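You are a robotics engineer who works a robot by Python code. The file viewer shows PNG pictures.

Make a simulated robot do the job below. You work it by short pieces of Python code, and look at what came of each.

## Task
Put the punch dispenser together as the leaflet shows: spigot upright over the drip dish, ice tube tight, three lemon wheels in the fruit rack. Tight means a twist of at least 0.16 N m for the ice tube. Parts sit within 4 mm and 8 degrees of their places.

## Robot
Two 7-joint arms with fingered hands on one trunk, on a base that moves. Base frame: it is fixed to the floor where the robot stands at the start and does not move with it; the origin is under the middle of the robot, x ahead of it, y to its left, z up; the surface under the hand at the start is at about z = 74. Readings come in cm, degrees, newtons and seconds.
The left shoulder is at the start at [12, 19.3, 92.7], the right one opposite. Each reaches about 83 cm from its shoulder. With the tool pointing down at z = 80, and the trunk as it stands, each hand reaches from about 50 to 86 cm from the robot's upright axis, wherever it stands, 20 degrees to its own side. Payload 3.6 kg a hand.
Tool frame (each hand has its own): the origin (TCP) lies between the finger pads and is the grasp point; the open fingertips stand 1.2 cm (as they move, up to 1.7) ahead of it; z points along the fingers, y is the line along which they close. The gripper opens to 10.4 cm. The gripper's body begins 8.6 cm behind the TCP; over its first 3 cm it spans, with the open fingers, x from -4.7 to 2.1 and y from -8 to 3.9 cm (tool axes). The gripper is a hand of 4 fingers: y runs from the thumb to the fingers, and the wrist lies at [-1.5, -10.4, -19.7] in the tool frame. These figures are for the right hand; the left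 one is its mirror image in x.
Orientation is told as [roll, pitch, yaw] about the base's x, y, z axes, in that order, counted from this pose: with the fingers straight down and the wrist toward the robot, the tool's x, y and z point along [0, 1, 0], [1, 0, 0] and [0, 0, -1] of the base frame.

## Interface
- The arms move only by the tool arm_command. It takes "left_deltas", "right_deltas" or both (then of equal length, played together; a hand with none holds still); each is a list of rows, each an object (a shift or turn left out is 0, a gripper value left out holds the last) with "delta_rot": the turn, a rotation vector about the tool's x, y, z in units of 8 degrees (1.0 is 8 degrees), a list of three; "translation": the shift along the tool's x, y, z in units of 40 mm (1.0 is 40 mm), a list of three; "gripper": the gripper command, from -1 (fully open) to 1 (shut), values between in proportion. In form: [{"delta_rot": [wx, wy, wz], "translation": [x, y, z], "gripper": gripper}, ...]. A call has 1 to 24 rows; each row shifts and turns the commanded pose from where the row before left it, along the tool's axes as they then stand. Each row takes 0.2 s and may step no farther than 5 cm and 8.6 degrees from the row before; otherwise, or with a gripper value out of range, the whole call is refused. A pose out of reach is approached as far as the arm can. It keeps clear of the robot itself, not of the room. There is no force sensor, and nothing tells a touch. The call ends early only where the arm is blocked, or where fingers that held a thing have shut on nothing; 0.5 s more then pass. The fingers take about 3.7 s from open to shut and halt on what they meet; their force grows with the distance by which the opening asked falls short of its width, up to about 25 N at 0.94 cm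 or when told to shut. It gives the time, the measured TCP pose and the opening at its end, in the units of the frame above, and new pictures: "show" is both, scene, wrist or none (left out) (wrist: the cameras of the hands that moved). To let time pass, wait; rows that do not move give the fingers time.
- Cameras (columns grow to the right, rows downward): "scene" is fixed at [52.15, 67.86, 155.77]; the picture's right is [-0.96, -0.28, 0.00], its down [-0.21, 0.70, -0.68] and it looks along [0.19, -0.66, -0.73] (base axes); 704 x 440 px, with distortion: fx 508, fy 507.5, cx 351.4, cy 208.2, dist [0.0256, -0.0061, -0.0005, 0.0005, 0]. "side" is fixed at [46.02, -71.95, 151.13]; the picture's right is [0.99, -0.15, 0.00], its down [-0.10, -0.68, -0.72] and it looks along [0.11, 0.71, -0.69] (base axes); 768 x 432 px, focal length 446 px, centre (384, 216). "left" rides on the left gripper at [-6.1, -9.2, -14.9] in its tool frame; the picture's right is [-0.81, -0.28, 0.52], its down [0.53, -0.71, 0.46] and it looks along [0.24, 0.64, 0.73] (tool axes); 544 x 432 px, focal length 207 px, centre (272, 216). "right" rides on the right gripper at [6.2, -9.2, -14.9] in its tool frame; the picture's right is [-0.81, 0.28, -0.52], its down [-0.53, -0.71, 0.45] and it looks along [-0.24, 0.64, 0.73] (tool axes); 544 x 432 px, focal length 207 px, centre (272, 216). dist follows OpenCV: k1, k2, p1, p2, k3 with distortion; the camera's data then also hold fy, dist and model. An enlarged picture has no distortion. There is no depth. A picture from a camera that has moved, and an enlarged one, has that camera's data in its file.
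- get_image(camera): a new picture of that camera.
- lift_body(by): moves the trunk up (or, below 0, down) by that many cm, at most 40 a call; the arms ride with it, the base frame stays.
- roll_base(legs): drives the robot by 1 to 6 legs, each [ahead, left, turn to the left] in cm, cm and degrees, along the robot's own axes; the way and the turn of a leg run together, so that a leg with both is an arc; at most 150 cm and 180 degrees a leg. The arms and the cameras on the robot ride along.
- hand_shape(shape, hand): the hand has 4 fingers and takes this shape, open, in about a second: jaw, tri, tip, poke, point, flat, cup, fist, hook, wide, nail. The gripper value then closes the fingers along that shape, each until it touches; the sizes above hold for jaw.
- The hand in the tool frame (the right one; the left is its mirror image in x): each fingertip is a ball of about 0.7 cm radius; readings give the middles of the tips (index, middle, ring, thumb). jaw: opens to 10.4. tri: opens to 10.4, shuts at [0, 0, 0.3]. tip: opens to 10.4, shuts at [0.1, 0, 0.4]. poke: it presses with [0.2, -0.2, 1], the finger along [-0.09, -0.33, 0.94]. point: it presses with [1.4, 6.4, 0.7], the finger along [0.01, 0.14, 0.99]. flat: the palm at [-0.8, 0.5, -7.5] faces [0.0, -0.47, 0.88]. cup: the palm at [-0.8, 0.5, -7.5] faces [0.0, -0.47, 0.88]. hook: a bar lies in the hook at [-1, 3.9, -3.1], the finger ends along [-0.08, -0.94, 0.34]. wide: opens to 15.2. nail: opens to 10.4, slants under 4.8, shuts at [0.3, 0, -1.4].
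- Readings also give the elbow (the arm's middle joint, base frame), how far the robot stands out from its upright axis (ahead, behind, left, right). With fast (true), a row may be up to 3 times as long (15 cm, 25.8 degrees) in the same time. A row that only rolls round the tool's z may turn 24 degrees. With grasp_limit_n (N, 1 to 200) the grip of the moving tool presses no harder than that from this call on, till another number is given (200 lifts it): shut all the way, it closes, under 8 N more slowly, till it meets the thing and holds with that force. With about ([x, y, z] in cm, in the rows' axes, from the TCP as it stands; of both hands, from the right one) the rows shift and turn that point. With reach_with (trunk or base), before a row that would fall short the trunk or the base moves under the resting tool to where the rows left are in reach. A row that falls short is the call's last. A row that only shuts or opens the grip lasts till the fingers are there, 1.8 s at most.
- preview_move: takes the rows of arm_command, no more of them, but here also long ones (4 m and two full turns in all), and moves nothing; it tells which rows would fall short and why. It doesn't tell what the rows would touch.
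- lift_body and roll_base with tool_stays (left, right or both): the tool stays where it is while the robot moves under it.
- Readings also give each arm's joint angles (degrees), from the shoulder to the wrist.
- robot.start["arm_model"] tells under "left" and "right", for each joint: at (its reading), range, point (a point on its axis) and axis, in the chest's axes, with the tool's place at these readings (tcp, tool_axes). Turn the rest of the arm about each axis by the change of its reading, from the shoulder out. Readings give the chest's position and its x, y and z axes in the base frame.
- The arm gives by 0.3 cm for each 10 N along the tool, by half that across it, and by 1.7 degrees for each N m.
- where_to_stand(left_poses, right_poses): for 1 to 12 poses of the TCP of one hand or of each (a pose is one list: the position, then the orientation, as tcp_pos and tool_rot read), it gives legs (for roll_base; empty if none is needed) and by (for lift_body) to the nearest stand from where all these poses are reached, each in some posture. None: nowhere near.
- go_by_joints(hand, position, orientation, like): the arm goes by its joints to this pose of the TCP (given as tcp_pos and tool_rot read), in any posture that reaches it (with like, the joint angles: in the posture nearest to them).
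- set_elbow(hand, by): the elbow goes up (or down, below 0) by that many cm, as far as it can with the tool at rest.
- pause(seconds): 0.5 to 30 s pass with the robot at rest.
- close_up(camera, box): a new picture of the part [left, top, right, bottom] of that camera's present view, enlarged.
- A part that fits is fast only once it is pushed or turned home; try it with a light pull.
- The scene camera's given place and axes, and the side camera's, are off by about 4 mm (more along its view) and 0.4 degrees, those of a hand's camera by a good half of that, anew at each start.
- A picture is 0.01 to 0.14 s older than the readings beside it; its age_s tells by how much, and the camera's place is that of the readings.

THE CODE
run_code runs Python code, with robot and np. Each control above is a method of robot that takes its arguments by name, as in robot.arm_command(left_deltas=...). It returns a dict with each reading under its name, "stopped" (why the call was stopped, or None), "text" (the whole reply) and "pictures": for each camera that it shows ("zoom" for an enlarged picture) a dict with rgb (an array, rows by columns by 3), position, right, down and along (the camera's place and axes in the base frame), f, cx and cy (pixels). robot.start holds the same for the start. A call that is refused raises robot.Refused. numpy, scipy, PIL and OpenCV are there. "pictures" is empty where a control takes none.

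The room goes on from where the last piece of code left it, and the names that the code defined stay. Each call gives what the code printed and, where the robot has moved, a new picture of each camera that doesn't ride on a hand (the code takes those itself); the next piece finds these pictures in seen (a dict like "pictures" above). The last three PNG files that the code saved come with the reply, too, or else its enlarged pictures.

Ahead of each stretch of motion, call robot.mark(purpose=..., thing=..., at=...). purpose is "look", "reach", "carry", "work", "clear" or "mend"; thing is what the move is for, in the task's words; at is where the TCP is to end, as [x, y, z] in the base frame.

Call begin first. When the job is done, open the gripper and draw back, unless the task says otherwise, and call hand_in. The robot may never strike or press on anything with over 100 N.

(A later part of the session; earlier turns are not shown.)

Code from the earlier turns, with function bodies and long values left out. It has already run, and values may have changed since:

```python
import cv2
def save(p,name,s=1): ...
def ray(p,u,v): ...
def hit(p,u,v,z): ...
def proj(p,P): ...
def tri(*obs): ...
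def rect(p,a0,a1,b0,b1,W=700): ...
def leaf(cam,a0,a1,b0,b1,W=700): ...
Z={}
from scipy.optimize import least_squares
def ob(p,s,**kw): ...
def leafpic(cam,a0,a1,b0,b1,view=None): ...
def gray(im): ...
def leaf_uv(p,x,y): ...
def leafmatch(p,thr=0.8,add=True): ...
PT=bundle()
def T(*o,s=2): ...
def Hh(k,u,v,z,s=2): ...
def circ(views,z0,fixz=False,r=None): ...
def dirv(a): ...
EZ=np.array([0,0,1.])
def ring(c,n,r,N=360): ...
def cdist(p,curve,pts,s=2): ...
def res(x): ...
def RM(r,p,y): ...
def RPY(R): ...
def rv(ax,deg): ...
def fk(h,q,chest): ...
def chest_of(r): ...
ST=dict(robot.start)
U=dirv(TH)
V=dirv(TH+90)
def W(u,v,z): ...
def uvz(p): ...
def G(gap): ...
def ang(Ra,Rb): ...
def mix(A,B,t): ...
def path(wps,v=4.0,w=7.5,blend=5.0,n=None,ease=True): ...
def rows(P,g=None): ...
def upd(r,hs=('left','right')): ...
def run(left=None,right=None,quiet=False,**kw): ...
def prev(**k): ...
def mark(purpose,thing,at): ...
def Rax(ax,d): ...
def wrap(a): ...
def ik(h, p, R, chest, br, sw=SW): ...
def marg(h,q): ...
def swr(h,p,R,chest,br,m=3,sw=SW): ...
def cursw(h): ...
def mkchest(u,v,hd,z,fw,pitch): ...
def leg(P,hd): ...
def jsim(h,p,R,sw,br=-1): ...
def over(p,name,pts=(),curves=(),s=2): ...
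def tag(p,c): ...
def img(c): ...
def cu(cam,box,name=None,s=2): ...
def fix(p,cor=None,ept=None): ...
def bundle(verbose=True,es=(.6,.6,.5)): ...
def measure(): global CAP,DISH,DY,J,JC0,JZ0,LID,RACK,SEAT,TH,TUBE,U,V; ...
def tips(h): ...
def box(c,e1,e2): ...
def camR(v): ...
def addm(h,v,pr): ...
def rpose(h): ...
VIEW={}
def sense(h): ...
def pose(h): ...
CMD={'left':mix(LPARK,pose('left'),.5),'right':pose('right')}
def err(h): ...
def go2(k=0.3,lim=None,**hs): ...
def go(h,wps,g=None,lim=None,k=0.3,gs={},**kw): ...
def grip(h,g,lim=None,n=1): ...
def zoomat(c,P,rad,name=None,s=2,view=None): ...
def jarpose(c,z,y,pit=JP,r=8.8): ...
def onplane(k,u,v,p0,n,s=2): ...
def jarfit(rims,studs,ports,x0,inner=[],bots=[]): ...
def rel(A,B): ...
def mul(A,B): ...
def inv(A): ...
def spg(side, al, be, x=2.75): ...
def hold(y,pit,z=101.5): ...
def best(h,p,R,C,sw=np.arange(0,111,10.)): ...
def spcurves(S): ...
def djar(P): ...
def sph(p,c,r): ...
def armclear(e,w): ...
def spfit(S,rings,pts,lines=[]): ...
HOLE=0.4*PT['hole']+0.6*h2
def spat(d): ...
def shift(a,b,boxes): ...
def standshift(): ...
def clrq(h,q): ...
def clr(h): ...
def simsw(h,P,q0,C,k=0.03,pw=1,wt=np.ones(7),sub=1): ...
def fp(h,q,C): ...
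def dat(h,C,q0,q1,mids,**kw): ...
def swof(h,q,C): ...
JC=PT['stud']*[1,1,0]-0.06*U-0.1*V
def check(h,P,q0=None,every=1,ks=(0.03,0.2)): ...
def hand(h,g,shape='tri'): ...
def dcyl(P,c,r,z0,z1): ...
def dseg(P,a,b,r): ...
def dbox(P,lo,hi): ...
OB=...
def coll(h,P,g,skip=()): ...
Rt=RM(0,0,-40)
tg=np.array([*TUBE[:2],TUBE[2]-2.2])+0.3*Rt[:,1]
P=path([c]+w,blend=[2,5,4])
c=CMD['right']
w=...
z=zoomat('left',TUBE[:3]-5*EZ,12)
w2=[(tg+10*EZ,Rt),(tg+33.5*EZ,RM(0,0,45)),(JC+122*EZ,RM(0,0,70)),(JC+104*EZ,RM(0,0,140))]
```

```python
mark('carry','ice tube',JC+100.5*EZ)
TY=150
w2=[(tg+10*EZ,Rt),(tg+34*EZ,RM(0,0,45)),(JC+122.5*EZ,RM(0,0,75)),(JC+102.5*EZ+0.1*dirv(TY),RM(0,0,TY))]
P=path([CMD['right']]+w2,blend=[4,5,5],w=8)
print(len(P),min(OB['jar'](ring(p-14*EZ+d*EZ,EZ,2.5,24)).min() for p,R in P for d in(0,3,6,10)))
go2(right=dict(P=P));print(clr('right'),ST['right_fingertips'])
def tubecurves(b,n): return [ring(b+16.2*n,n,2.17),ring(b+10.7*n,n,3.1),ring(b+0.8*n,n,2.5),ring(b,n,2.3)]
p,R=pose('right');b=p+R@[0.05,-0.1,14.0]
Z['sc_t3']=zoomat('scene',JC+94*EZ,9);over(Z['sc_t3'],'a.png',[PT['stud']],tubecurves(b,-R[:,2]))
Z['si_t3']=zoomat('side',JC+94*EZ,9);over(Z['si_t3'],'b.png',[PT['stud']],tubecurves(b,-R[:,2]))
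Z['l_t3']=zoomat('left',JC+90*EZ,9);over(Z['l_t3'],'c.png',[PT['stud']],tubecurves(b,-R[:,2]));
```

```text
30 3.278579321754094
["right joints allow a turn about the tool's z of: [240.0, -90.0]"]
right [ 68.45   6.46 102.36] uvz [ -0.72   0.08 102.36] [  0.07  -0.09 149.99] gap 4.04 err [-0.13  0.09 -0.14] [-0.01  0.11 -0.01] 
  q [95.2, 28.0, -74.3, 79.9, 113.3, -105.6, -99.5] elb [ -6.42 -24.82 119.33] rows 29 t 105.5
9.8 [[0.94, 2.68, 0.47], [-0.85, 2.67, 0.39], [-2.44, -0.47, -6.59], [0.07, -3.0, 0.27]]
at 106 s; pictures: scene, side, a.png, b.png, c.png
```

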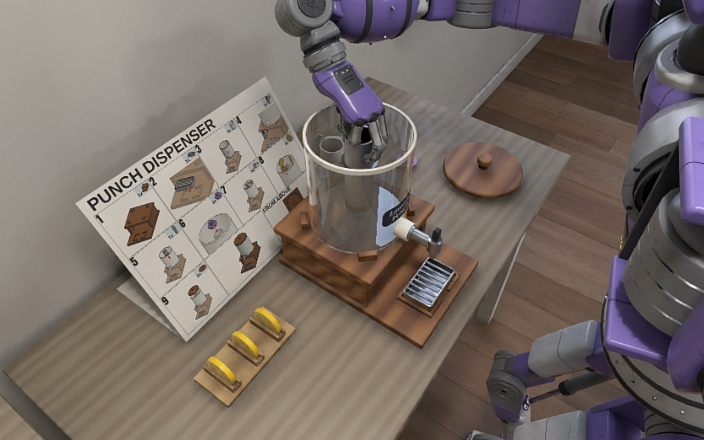

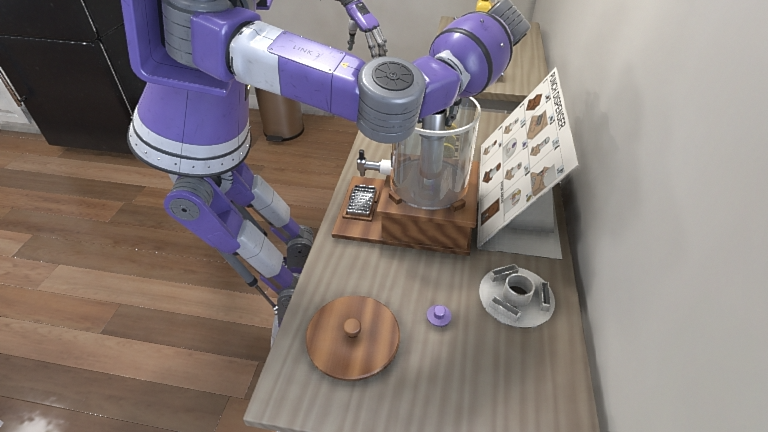

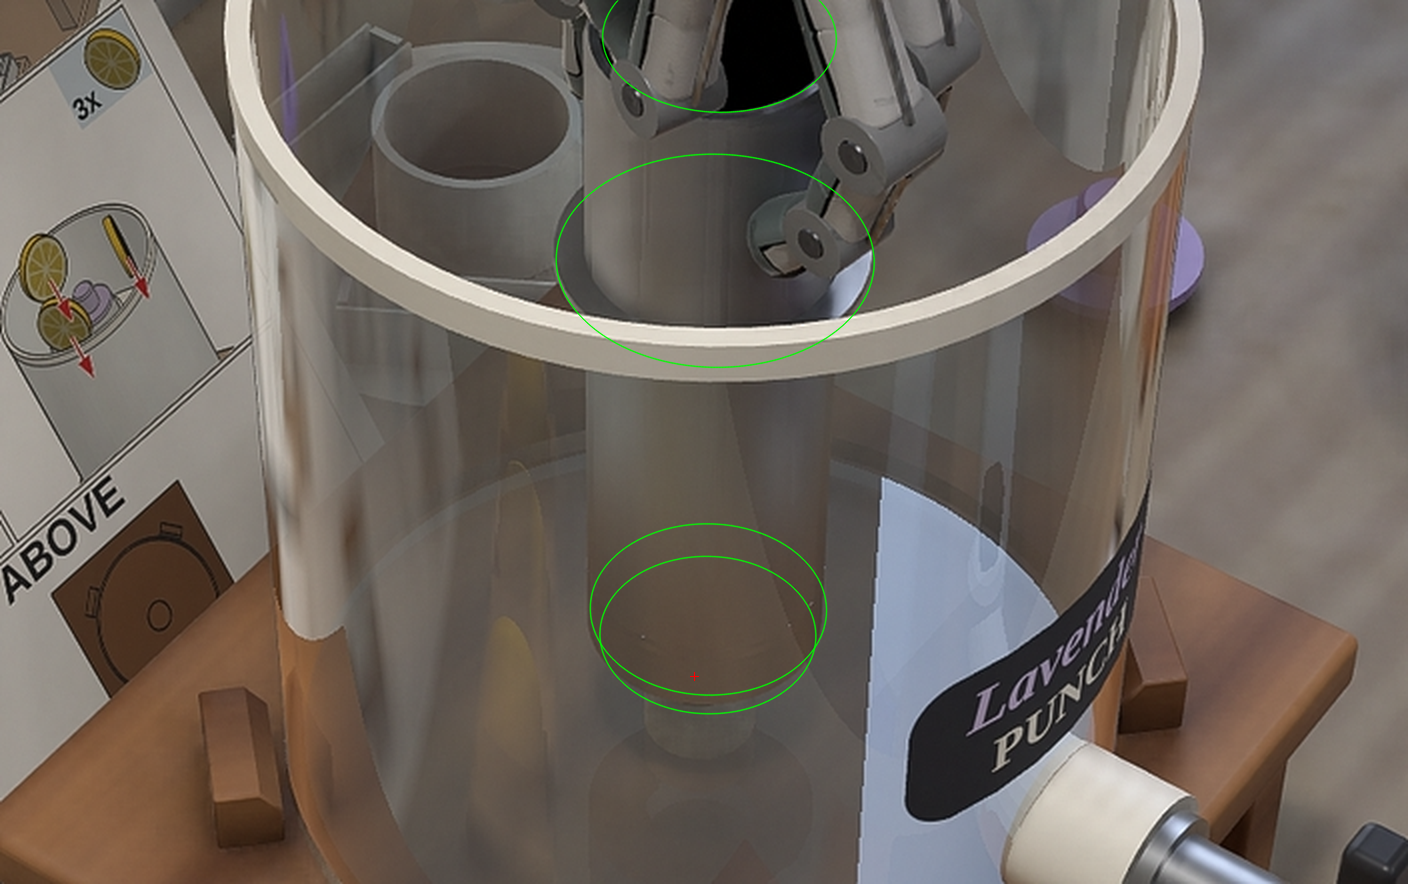

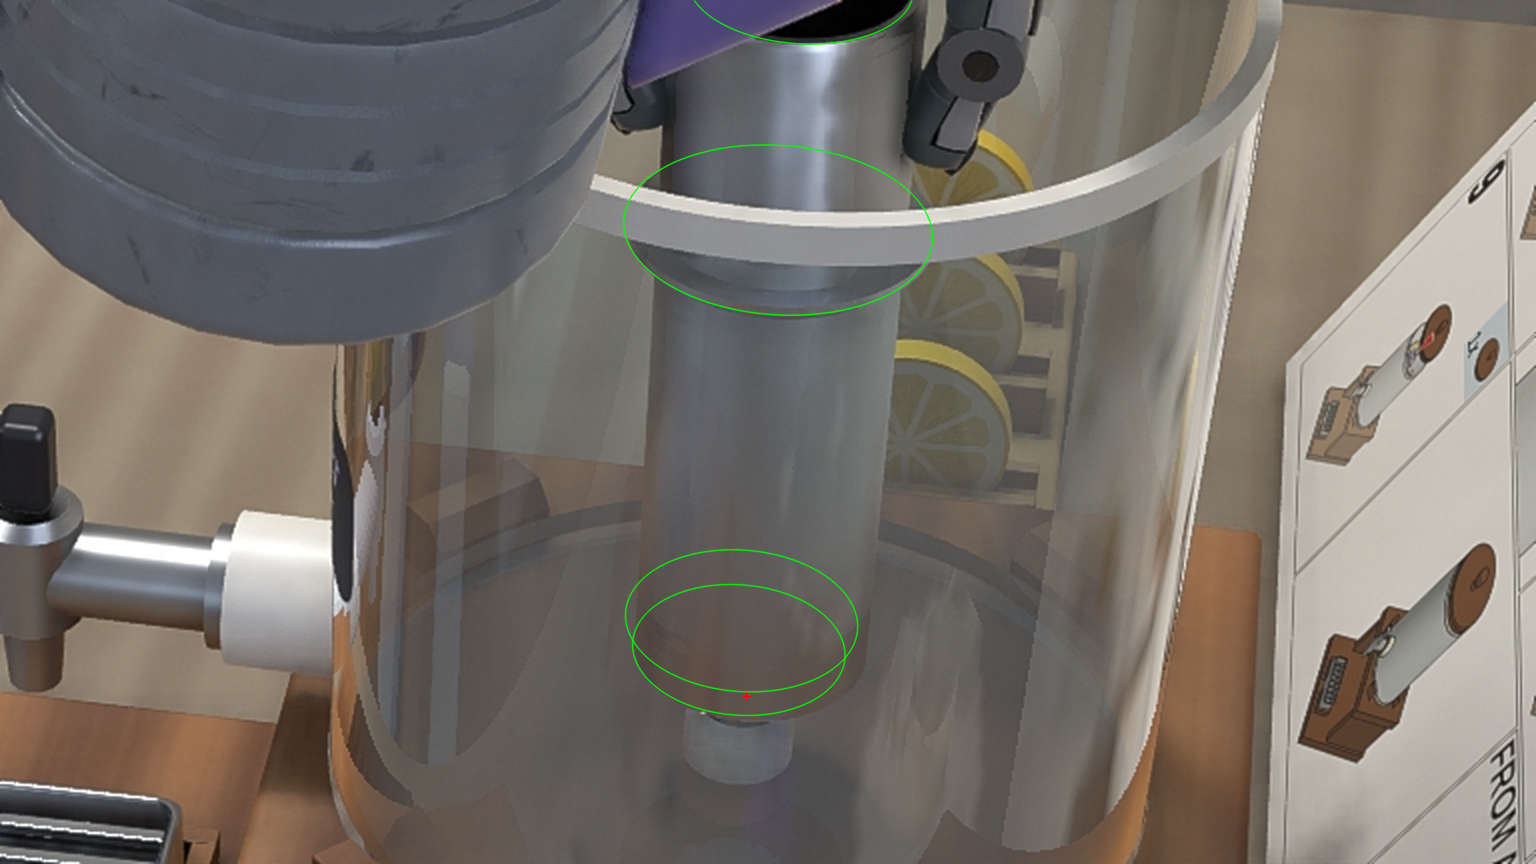

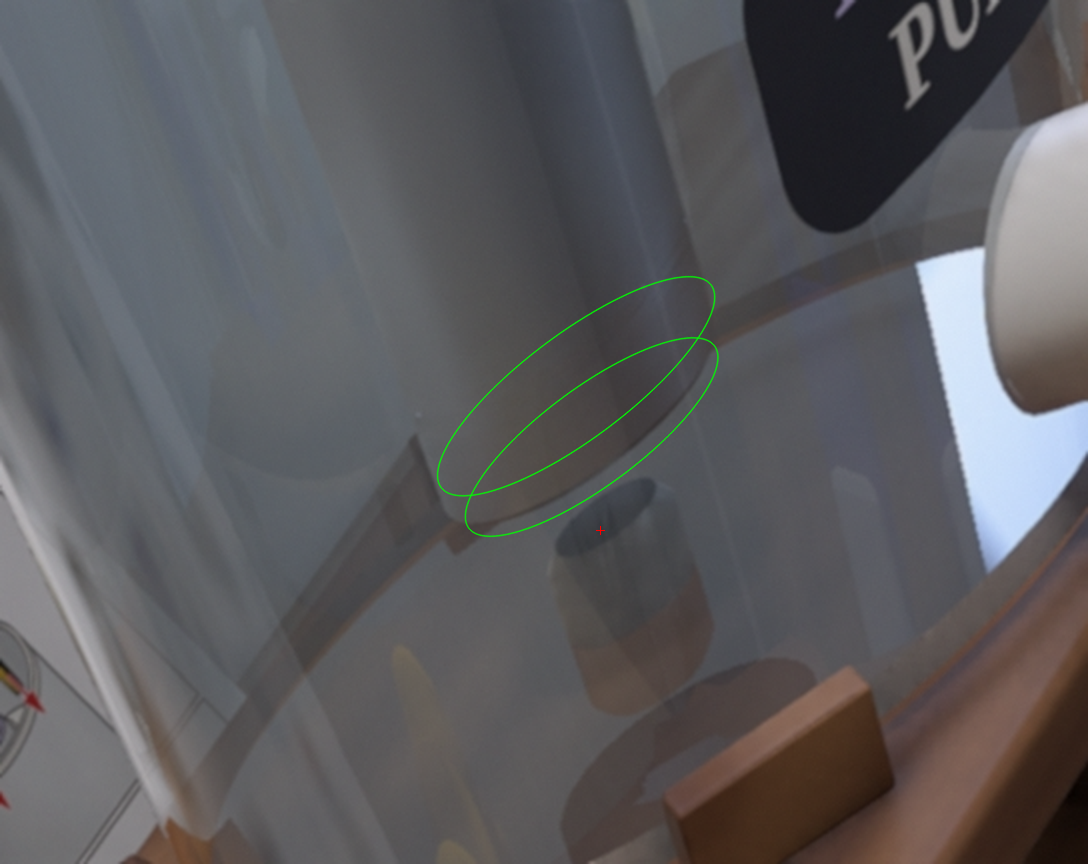

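```python
from scipy.ndimage import map_coordinates
def edges(p,P3,T3,win=5,thr=2.0):
    q=fix(p);uv=proj(q,P3);t=proj(q,P3+1e-3*T3)-uv;t/=np.linalg.norm(t,axis=1)[:,None];n=np.stack([-t[:,1],t[:,0]],1)
    if 'blur' not in p: p['blur']=cv2.GaussianBlur(p['rgb'].astype(np.float32),(0,0),0.9)
    im=p['blur'];s=np.arange(-win-.5,win+.51,.25);out=[]
    H,Wd=im.shape[:2]
    for i in range(len(uv)):
        if not(win+4<uv[i,0]<Wd-win-4 and win+4<uv[i,1]<H-win-4): continue
        X=uv[i]+s[:,None,None]*n[i]+np.arange(-3,4)[None,:,None]*t[i]-0.5
        f=np.stack([map_coordinates(im[...,c],[X[...,1],X[...,0]],order=1).mean(1) for c in range(3)],1);g=np.linalg.norm(f[4:]-f[:-4],axis=1);j=g.argmax()
        if g[j]>thr and 0<j<len(g)-1: out.append((i,uv[i]+s[2+j]*n[i],n[i]))
    return out
def efit(model,x0,wins=(7,4,3),prior=None,thr=2.0):
    # model(x) -> list of (picture, points, tangents)
    x=np.array(x0,float)
    for win in wins:
        E=[edges(p,P3,T3,win,thr) for p,P3,T3 in model(x)]
        def res(y,parts=False):
            r=[]
            for (p,P3,T3),e in zip(model(y),E):
                if not e: r.append(np.zeros(0));continue
                uv=proj(fix(p),P3[[a for a,_,_ in e]]);r.append(((uv-np.array([b for _,b,_ in e]))*np.array([c for _,_,c in e])).sum(1))
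            return r if parts else np.concatenate(r+[(y-np.array(x0))*(1e-3 if prior is None else np.array(prior))])
        x=least_squares(res,x,loss='cauchy',f_scale=1.0).x
    print('edges',[(len(r),round(float(np.median(abs(r))),2)) for r in res(x,True) if len(r)])
    return x
def arc(p,c,n,r,a0=0,a1=360,N=40):
    # angle 0 = toward the camera
    n=n/np.linalg.norm(n);d=fix(p)['position']-c;e1=d-n*(d@n);e1/=np.linalg.norm(e1);e2=np.cross(n,e1);t=np.radians(np.linspace(a0,a1,N))[:,None]
    return p,c+r*(np.cos(t)*e1+np.sin(t)*e2),-np.sin(t)*e1+np.cos(t)*e2
def sil(p,c,n,r,h0,h1,N=12):
    d=fix(p)['position']-c;e1=d-n*(d@n);D=np.linalg.norm(e1);e1/=D;e2=np.cross(n,e1);ca=r/D;sa=np.sqrt(1-ca*ca);h=np.linspace(h0,h1,N)[:,None]
    P=np.vstack([c+h*n+r*(ca*e1+s*sa*e2) for s in(1,-1)]);return p,P,np.tile(n,(len(P),1))
def nrm(a,b): n=EZ+np.radians(a)*U+np.radians(b)*V;return n/np.linalg.norm(n)
def jarrim(pics):
    x=efit(lambda x:[arc(p,W(*x[:3]),EZ,x[3],-100,100) for p in pics]+[arc(p,W(*x[:3]),EZ,x[4],90,270) for p in pics],[*uvz(JC)[:2],105.0,8.52,9.06],wins=(4,3,2));print('rim',x);return x
Z['sc_rim']=zoomat('scene',JC+104*EZ,8);Z['si_rim']=zoomat('side',JC+104*EZ,8);Z['r_t3']=zoomat('right',JC+97*EZ,13)
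xr=jarrim([Z['sc_rim'],Z['si_rim']])
xs=efit(lambda x:[sil(Z[k],W(x[0],x[1],85.5),EZ,x[2],0.2,1.1,5) for k in('sc_t3','si_t3','l_t3')]+[arc(Z[k],W(x[0],x[1],x[3]),EZ,x[2],-60,60,10) for k in('sc_t3','si_t3')],[-.46,-.06,1.15,85.55],wins=(4,3),thr=1);print('stud',xs)
def tubemodel(x):
    b=W(*x[:3]);n=nrm(x[3],x[4])
    return [sil(Z[k],b,n,2.5,1.2,8) for k in('sc_t3','si_t3','l_t3','r_t3')]+[arc(Z[k],b+16.2*n,n,2.17,*a) for k,a in(('sc_t3',(0,55,10)),('si_t3',(-15,55,10)),('r_t3',(0,360,40)))]+[arc(Z['sc_t3'],b+10.7*n,n,3.1,-120,-70,8),arc(Z['r_t3'],b+10.7*n,n,3.1,-100,100,30)]
x=efit(tubemodel,[*(uvz(b)+[.15,0,.05]),-.5,0],thr=1);print('tube',x,'top',uvz(W(*x[:3])+14*nrm(*x[3:])))
over(Z['r_t3'],'a.png',[],tubecurves(W(*x[:3]),nrm(*x[3:]))+[ring(W(*xr[:3]),EZ,xr[3])]);over(Z['si_t3'],'b.png',[],tubecurves(W(*x[:3]),nrm(*x[3:])));
```

```text
edges [(40, 0.24), (27, 0.53), (29, 0.28), (13, 0.99)]
rim [ -0.46  -0.04 104.99   8.55   9.04]
edges [(9, 0.52), (10, 0.3), (10, 0.62), (10, 0.03), (10, 0.13)]
stud [-0.48 -0.    1.19 85.56]
edges [(21, 0.43), (24, 0.18), (15, 0.33), (14, 1.55), (10, 0.37), (9, 0.23), (5, 2.32), (8, 0.94), (7, 0.6)]
tube [-0.41 -0.16 88.38 -0.67  0.41] top [ -0.57  -0.06 102.38]
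at 106 s; pictures: a.png, b.png
```

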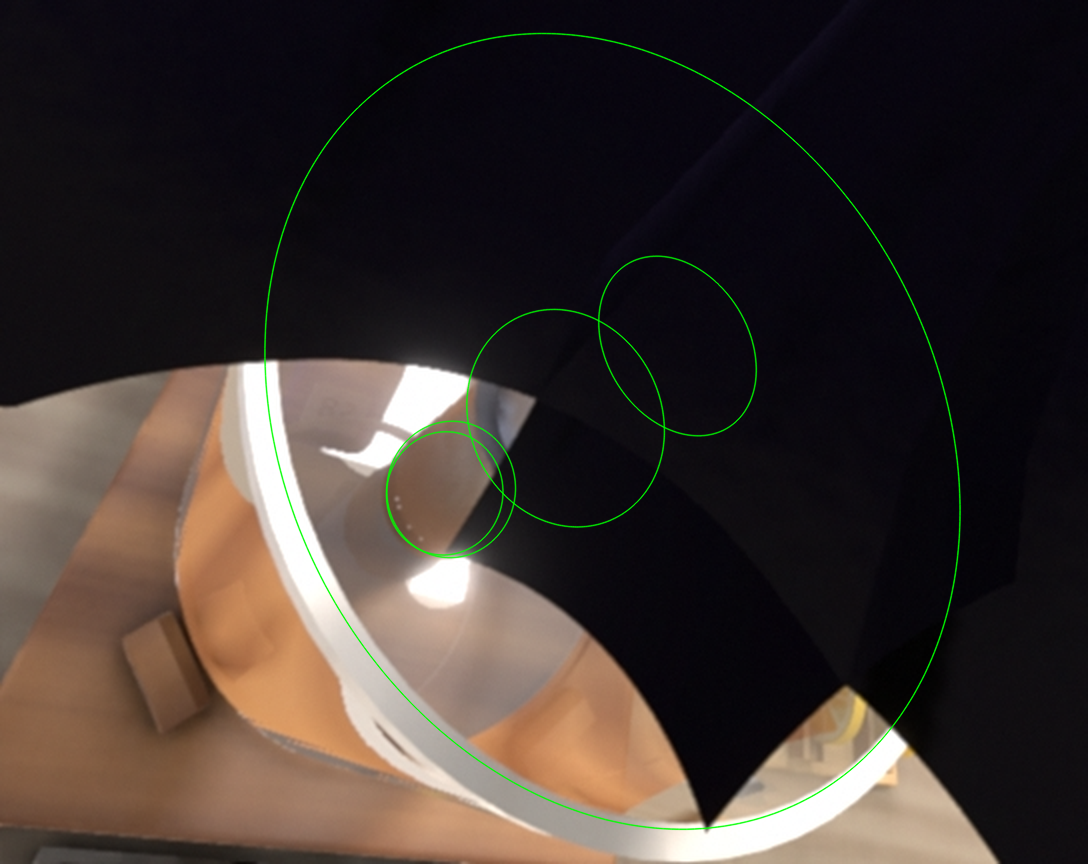

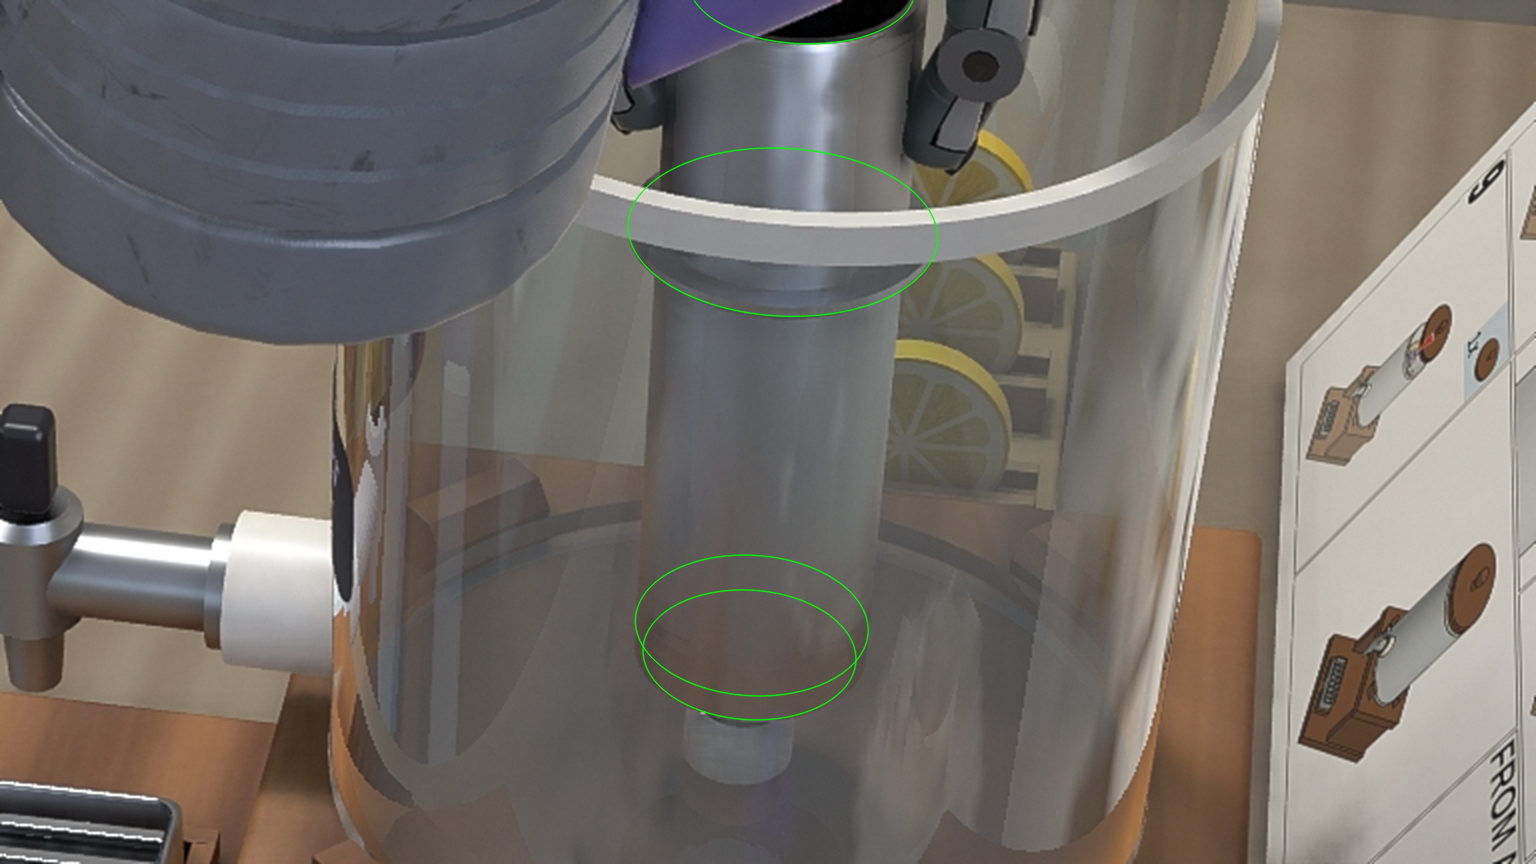

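```python
JC=W(-0.47,-0.02,0);del OB['tube']
SP1=(HOLE-4.63*U,np.stack([U,V,EZ],1))
gL=spg(-1,80,22);cage=mul(SP1,gL);cage=(cage[0]+0.5*cage[1][:,1]-0.1*EZ,cage[1])
wl=[(W(-19,14,96),mix(CMD['left'],cage,.8)[1]),(cage[0]+4.5*EZ+0.3*V,cage[1])]
PL=path([CMD['left']]+wl,blend=6);print(len(PL),coll('left',PL[:-5],8),coll('left',PL[-6:]+path([wl[-1],cage],v=1),3.4))
check('left',PL+path([wl[-1],cage],v=1)[1:],every=6)
prev(left=wl+[cage])
```

```text
16 {'jar': (8.9, 10, 10), 'pipe': (9.9, 10, 5), 'body': (8.4, 10, 5), 'port': (10.8, 10, 10), 'stand': (12.0, 10, 10), 'table': (18.7, 0, 10)} {'jar': (1.6, 5, 17), 'pipe': (0.3, 12, 0), 'body': (0.8, 3, 5), 'port': (0.7, 13, 10), 'stand': (3.3, 13, 0), 'table': (13.1, 13, 0)}
[-25.7  46.1  94. ] sw [56, 55] clr [49.8, 49.7] q [-11.  44.  45. 113.  87. -87. -56.] m 28.0
[-21.2  24.5  95.3] sw [53, 64] clr [33.7, 34.3] q [-10.  51.  16. 141.  81. -66. -51.] m 3.0
out of reach [-14.99   3.29  93.8 ]
left hand would fall short: row 1 (row 1: joint 4 at its end (1 is at the shoulder); short by 5.8 cm and 8.0 degrees; another posture of the arm reaches the last pose; with reach_with the robot looks for a place from which the rows are in reach)
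left fingertips at the last pose, as now bent (base frame): [[53.6, 4.9, 89.2], [55.2, 4.4, 89.8], [56.5, 4.0, 90.8], [57.8, 15.7, 87.5]]
at 106 s; pictures: scene, side
```

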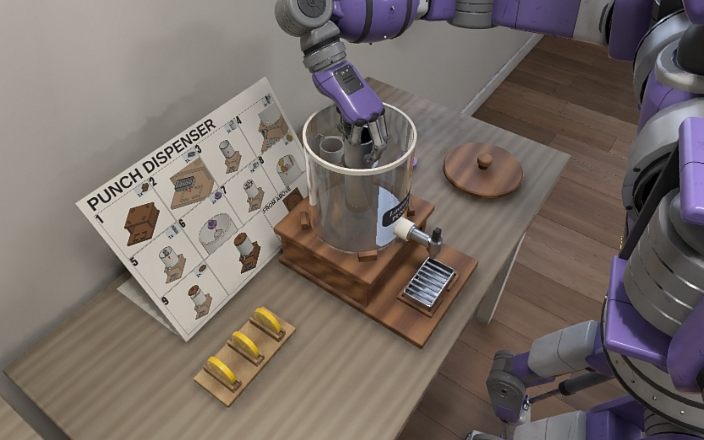

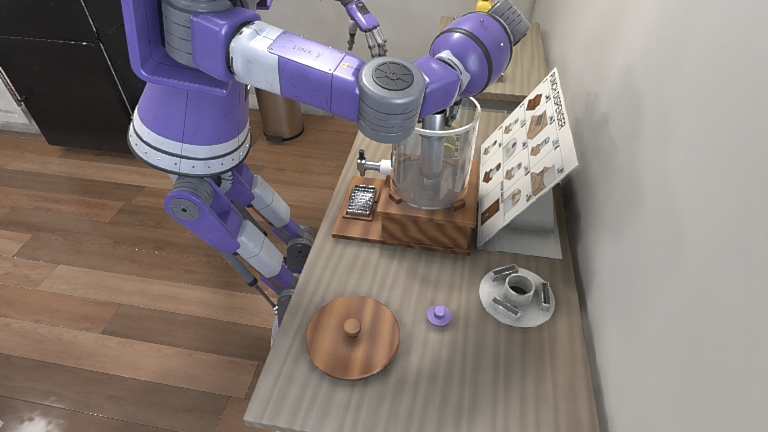

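```python
print(ST['left_joint angles'],uvz(ST['left_elbow']));sense('left');print(err('left'));CMD['left']=mix(CMD['left'],pose('left'),.6)
Rb=SP1[1]@spg(1,12,12)[1];pt=W(-10.85,0.08+1.7+0.08,88.35)
block=(pt-Rb@[-0.2,-0.2,1.0],Rb)
wl=[(block[0]+14*V-3*U+1*EZ,mix(CMD['left'],block,.9)[1]),(block[0]+1.5*V,Rb)]
PL=path([CMD['left']]+wl,blend=6);print(len(PL),coll('left',PL+[block],0))
check('left',PL+[block],every=4)
prev(left=wl+[block])
```

```text
[105.5, 110.3, -110.3, 110.0, 119.3, -45.9, -66.1] [-59.27  46.89 124.98]
(array([ 0.02, -0.04,  0.05]), array([-0.04,  0.02,  0.03]))
23 {'jar': (0.5, 23, 5), 'pipe': (0.7, 23, 0), 'body': (3.0, 23, 10), 'port': (-0.0, 23, 0), 'stand': (-0.0, 22, 7), 'table': (10.3, 22, 12)}
[-25.7  47.   93.8] sw [57, 56] clr [50.1, 50.0] q [-10.  45.  44. 111.  86. -87. -51.] m 28.0
[-23.1  40.   92.7] sw [60, 68] clr [43.2, 43.3] q [-12.  56.  30. 117.  83. -77.  -9.] m 27.0
[-20.4  32.9  91.7] sw [59, 76] clr [37.0, 37.5] q [ -1.  64.   8. 119.  83. -71.  31.] m 25.0
[-17.6  25.7  90.7] sw [54, 74] clr [31.4, 32.1] q [ 15.  62. -13. 118.  81. -71.  66.] m 26.0
[-14.9  18.4  89.6] sw [45, 68] clr [26.1, 27.1] q [ 23.  55. -26. 118.  79. -68.  99.] m 26.0
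[-11.5   5.5  88.4] sw [25, 47] clr [15.6, 17.0] q [ 29.  36. -39. 118.  62. -69. 132.] m 26.0
[-11.3   2.8  88.3] sw [22, 43] clr [13.7, 14.9] q [ 30.  32. -42. 118.  58. -69. 136.] m 26.0
every row is in reach
left fingertips at the last pose, as now bent (base frame): [[60.2, 13.2, 82.6], [58.5, 13.3, 82.4], [56.9, 13.9, 82.3], [58.8, 11.1, 94.0]]
at 106 s; pictures: scene, side
```

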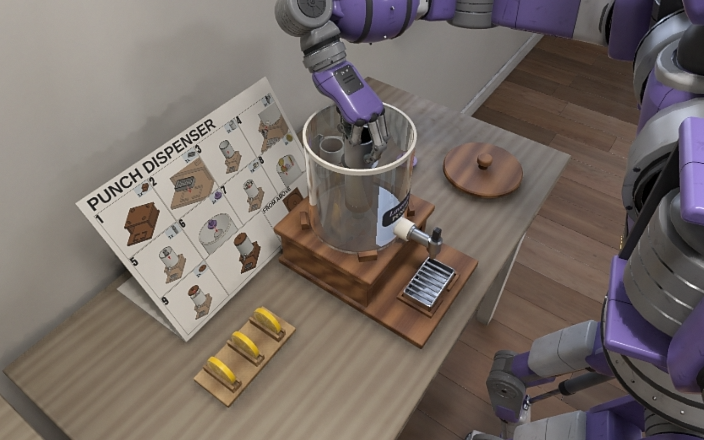

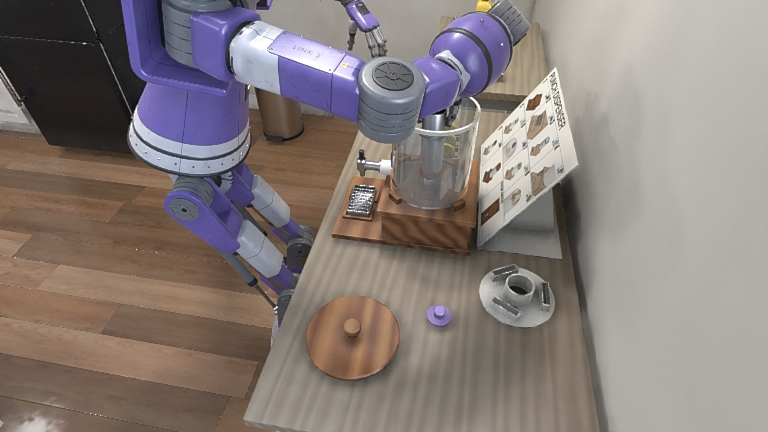

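```python
Rb=SP1[1]@spg(1,24,14)[1];pt=W(-10.9,0.08+1.7+0.08,88.35);block=(pt-Rb@[-0.2,-0.2,1.0],Rb)
wl=[(block[0]+14*V-3*U+2*EZ,mix(CMD['left'],block,.9)[1]),(block[0]+1.5*V,Rb)]
PL=path([CMD['left']]+wl,blend=6);print(coll('left',PL+[block],0))
prev(left=wl+[block])
mark('work','ice tube',JC+100.3*EZ)
upd(robot.hand_shape(shape='poke',hand='left'),[]);print(ST['left_fingertips']);sense('right');print(err('right'),uvz(pose('right')[0]))
c=CMD['right'];p0=pose('right')[0]
tgt=np.array([68.45,6.46,102.36])-0.06*U+0.14*V;tgt[2]=100.35;print(uvz(tgt),uvz(c[0]))
PR=[c]*10+path([c,(tgt+1.2*EZ,c[1]),(tgt,c[1])],v=0.3,blend=.2)
go2(left=dict(P=PL),right=dict(P=PR),k=0)
print(ST['right_fingertips'])
p,R=pose('right');b=p+R@[0.05,-0.1,14.0]
Z['sc_t4']=zoomat('scene',JC+94*EZ,9);over(Z['sc_t4'],'a.png',[],tubecurves(b,-R[:,2]))
Z['si_t4']=zoomat('side',JC+94*EZ,9);over(Z['si_t4'],'b.png',[],tubecurves(b,-R[:,2]))
save(VIEW['left'],'c.png',2)
```

```text
{'jar': (0.6, 23, 5), 'pipe': (0.5, 23, 0), 'body': (3.0, 23, 10), 'port': (-0.2, 23, 0), 'stand': (1.2, 22, 7), 'table': (11.3, 22, 12)}
every row is in reach
left fingertips at the last pose, as now bent (base frame): [[60.5, 14.3, 83.2], [58.8, 14.4, 82.9], [57.2, 15.0, 82.8], [58.4, 10.0, 93.8]]
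[[-0.19, 0.33, 0.38], [0.87, -0.36, -4.2], [2.52, -0.54, -5.17], [-1.09, 0.1, -3.73]]
(array([-0.11,  0.05, -0.07]), array([-0.07,  0.09, -0.12])) [ -0.73   0.06 102.39]
[ -0.77   0.22 100.35] [ -0.61   0.05 102.46]
["left joints allow a turn about the tool's z of: [90.0, -110.0]", "right joints allow a turn about the tool's z of: [240.0, -90.0]"]
left [59.82 13.76 88.69] uvz [-11.23   4.23  88.69] [-14.14  65.69  71.05] gap 0.0 err [ 0.08 -0.08  0.15] [ 0.27 -0.15 -0.13] 
  q [74.4, 44.6, -92.8, 123.4, 52.7, -51.9, 171.6] elb [-29.46  42.94 111.41] rows 22 t 111.9
right [ 68.41   6.55 100.31] uvz [ -0.78   0.15 100.31] [  0.09  -0.33 149.86] gap 3.98 err [-0.03 -0.07 -0.04] [ 0.09  0.3  -0.14] 
  q [93.0, 27.6, -74.9, 79.1, 111.3, -104.1, -101.1] elb [ -6.56 -24.48 118.29] rows 19 t 111.9
[[0.94, 2.68, 0.47], [-0.94, 2.57, 0.39], [-2.44, -0.47, -6.59], [0.02, -3.09, 0.28]]
at 112 s; pictures: scene, side, a.png, b.png, c.png
```

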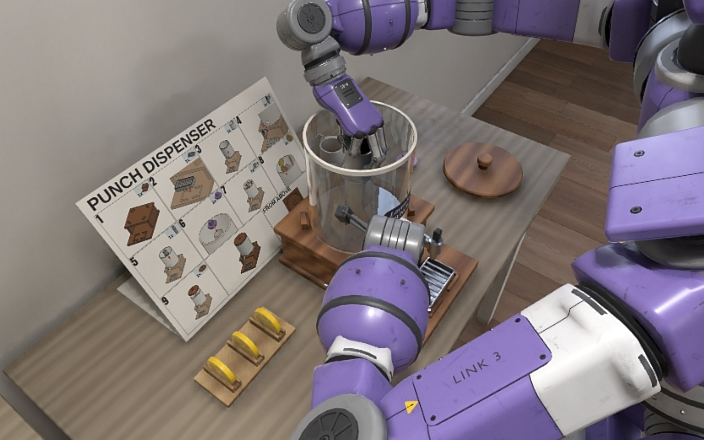

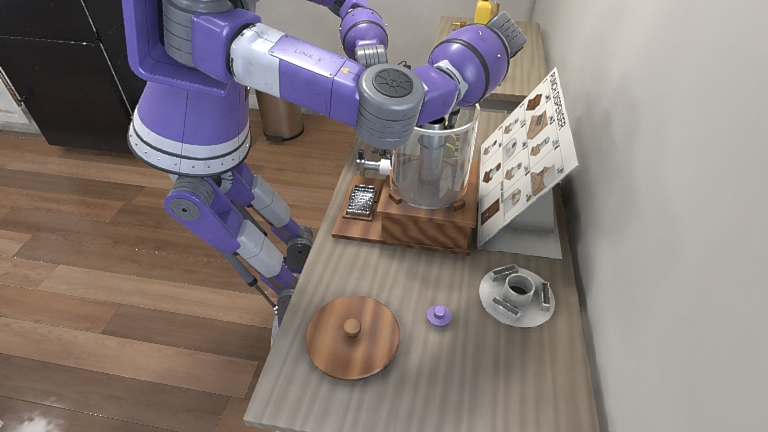

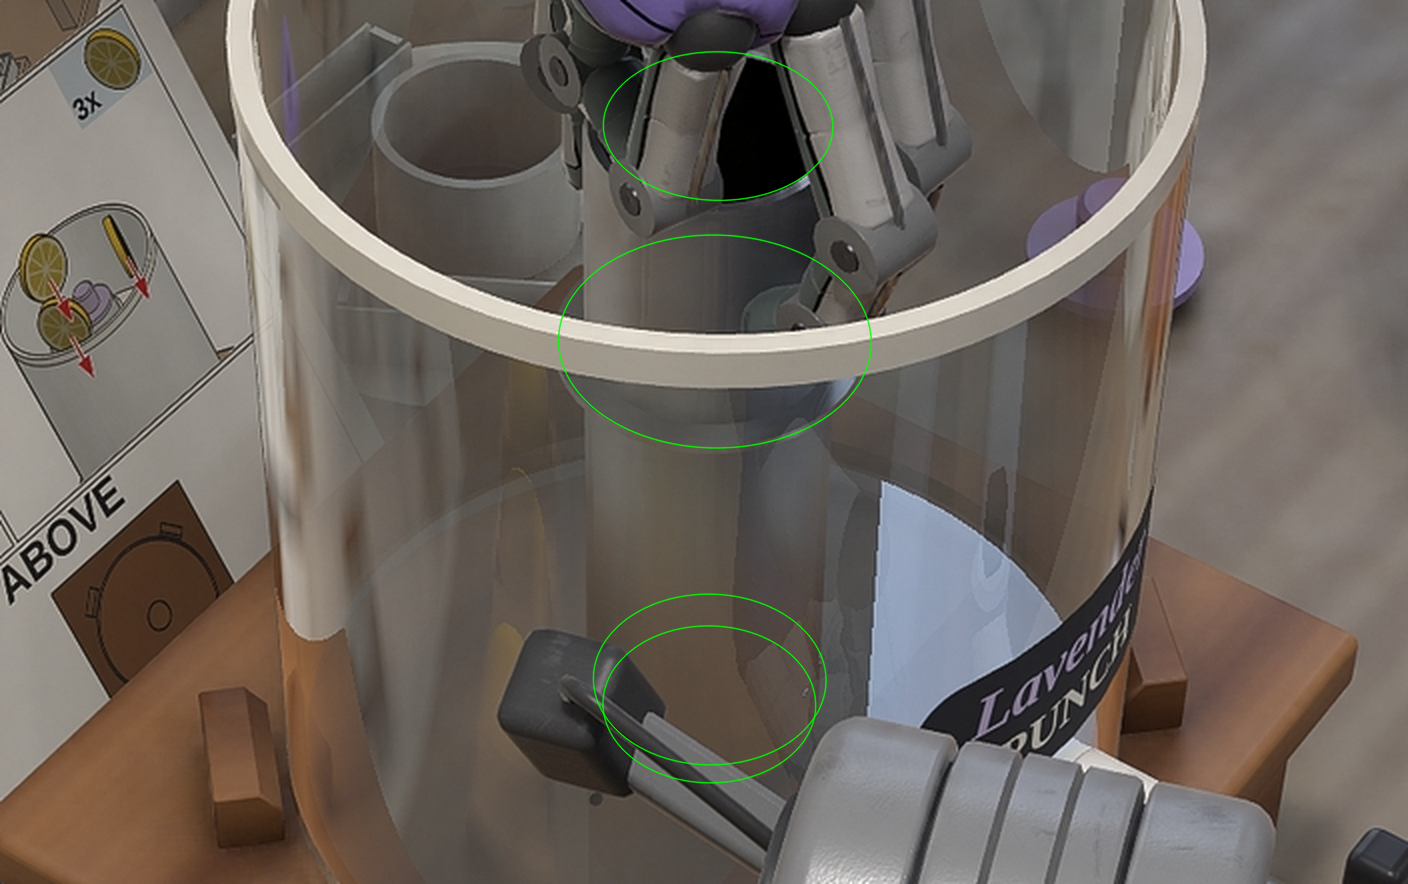

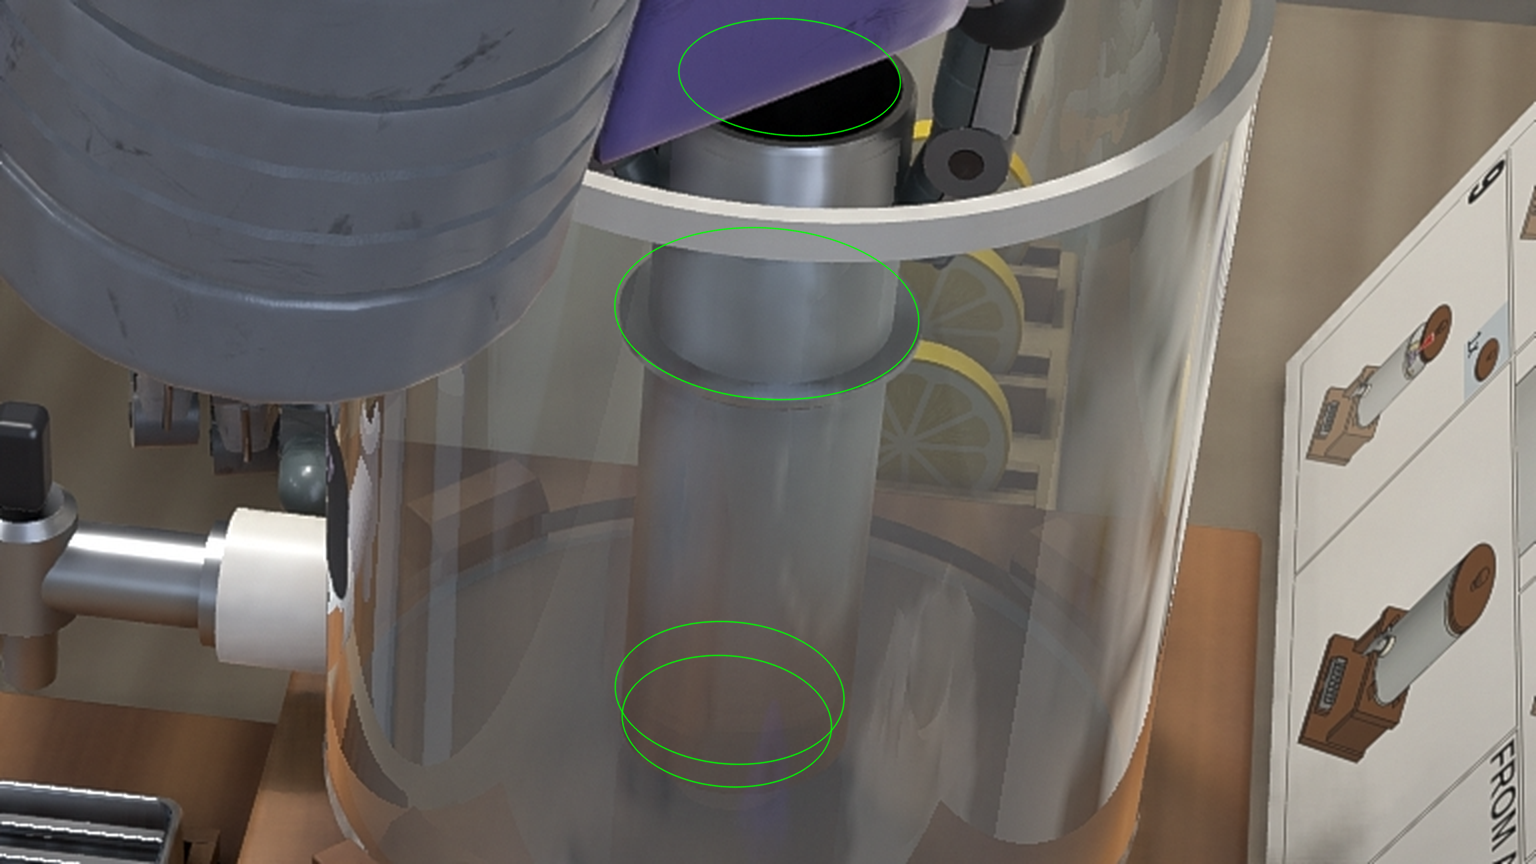

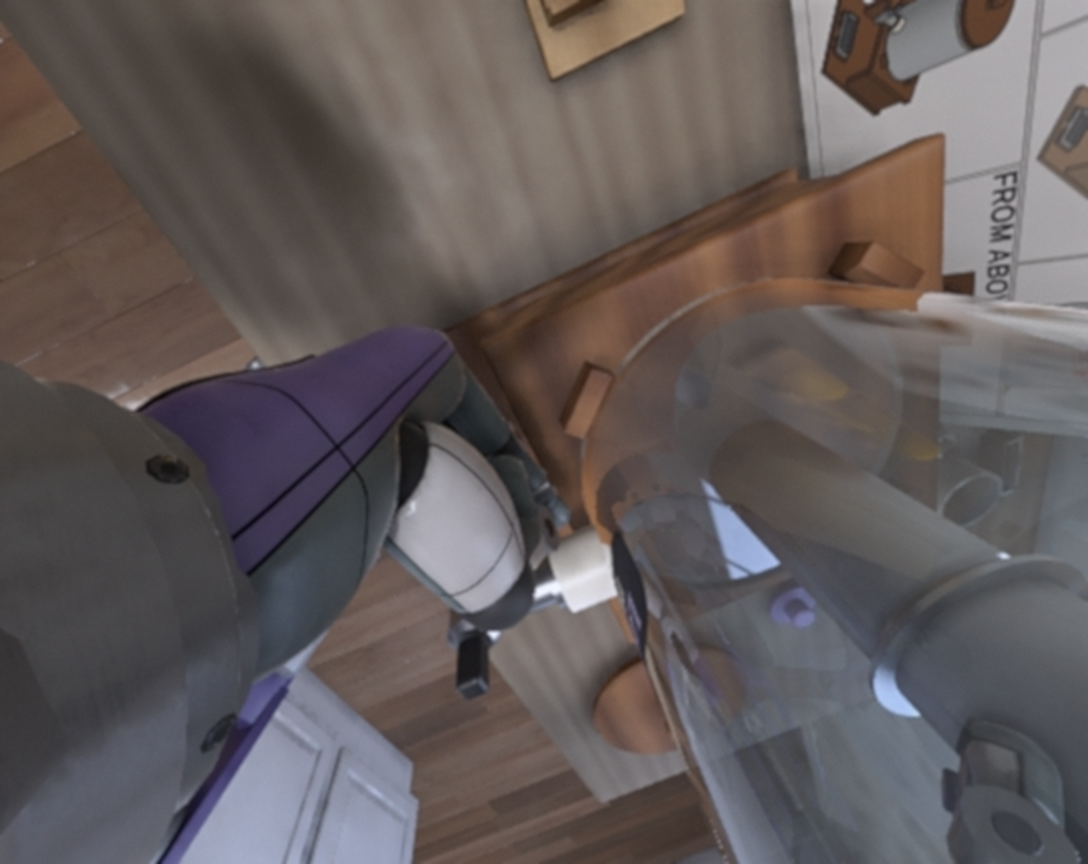

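```python
print(uvz(tips('left')[0]))
d=W(-11.0,2.65,88.35)-tips('left')[0]+0.5*err('left')[0];c=CMD['left'];cr=CMD['right']
go2(left=dict(P=path([c,(c[0]+d,c[1])],v=0.6)),right=dict(P=path([cr,(cr[0]-0.45*EZ+0.1*U-0.08*V,cr[1])],v=0.2)),k=0)
print(uvz(tips('left')[0]),ST['right_fingertips'])
def tubestate(x0=None,show=False):
    global XT
    Z['a']=zoomat('scene',JC+100*EZ,8);Z['b']=zoomat('side',JC+100*EZ,8);Z['c']=zoomat('left',JC+96.5*EZ,6)
    xr=jarrim([Z['a'],Z['b']])
    if x0 is None: x0=XT
    XT=efit(lambda x:[arc(Z[k],W(*x[:3]),EZ,3.1,*a) for k,a in(('a',(-80,80)),('b',(-110,110)),('c',(-120,120)))]+[sil(Z[k],W(*x[:3]),EZ,2.5,-5,-2,6) for k in 'abc'],x0,wins=(6,3,2),thr=1);print('collar',XT)
    if show:
        for k in 'abc': over(Z[k],k+'.png',[],[ring(W(*XT),EZ,3.1)])
    return xr
tubestate([-.55,.05,96.7],True);
```

```text
[-10.83   4.02  88.58]
["left joints allow a turn about the tool's z of: [90.0, -60.0]", "right joints allow a turn about the tool's z of: [240.0, -90.0]"]
left [59.07 12.62 88.35] uvz [-11.57   2.91  88.35] [-14.44  65.71  70.79] gap 0.0 err [-0.11  0.06 -0.04] [ 0.22 -0.27 -0.12] 
  q [65.5, 42.2, -83.8, 123.4, 50.2, -58.0, 169.1] elb [-30.85  41.37 108.21] rows 5 t 113.5
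right [ 68.48   6.54 100.18] uvz [ -0.71   0.17 100.18] [ -0.03  -0.31 149.96] gap 4.0 err [-0.02  0.04  0.28] [ 0.19  0.21 -0.04] 
  q [93.0, 27.5, -75.0, 78.6, 111.3, -104.2, -101.5] elb [ -6.67 -24.08 117.89] rows 5 t 113.5
[-11.17   2.7   88.24] [[0.94, 2.68, 0.47], [-0.94, 2.57, 0.39], [-2.44, -0.47, -6.59], [-0.01, -3.05, 0.28]]
edges [(39, 0.26), (27, 0.54), (19, 0.23), (7, 1.28)]
rim [ -0.6    0.07 105.     8.56   9.04]
edges [(29, 0.2), (27, 0.65), (15, 1.04), (11, 0.38), (12, 0.36)]
collar [-0.61  0.09 96.8 ]
at 113 s; pictures: scene, side, a.png, b.png, c.png
```

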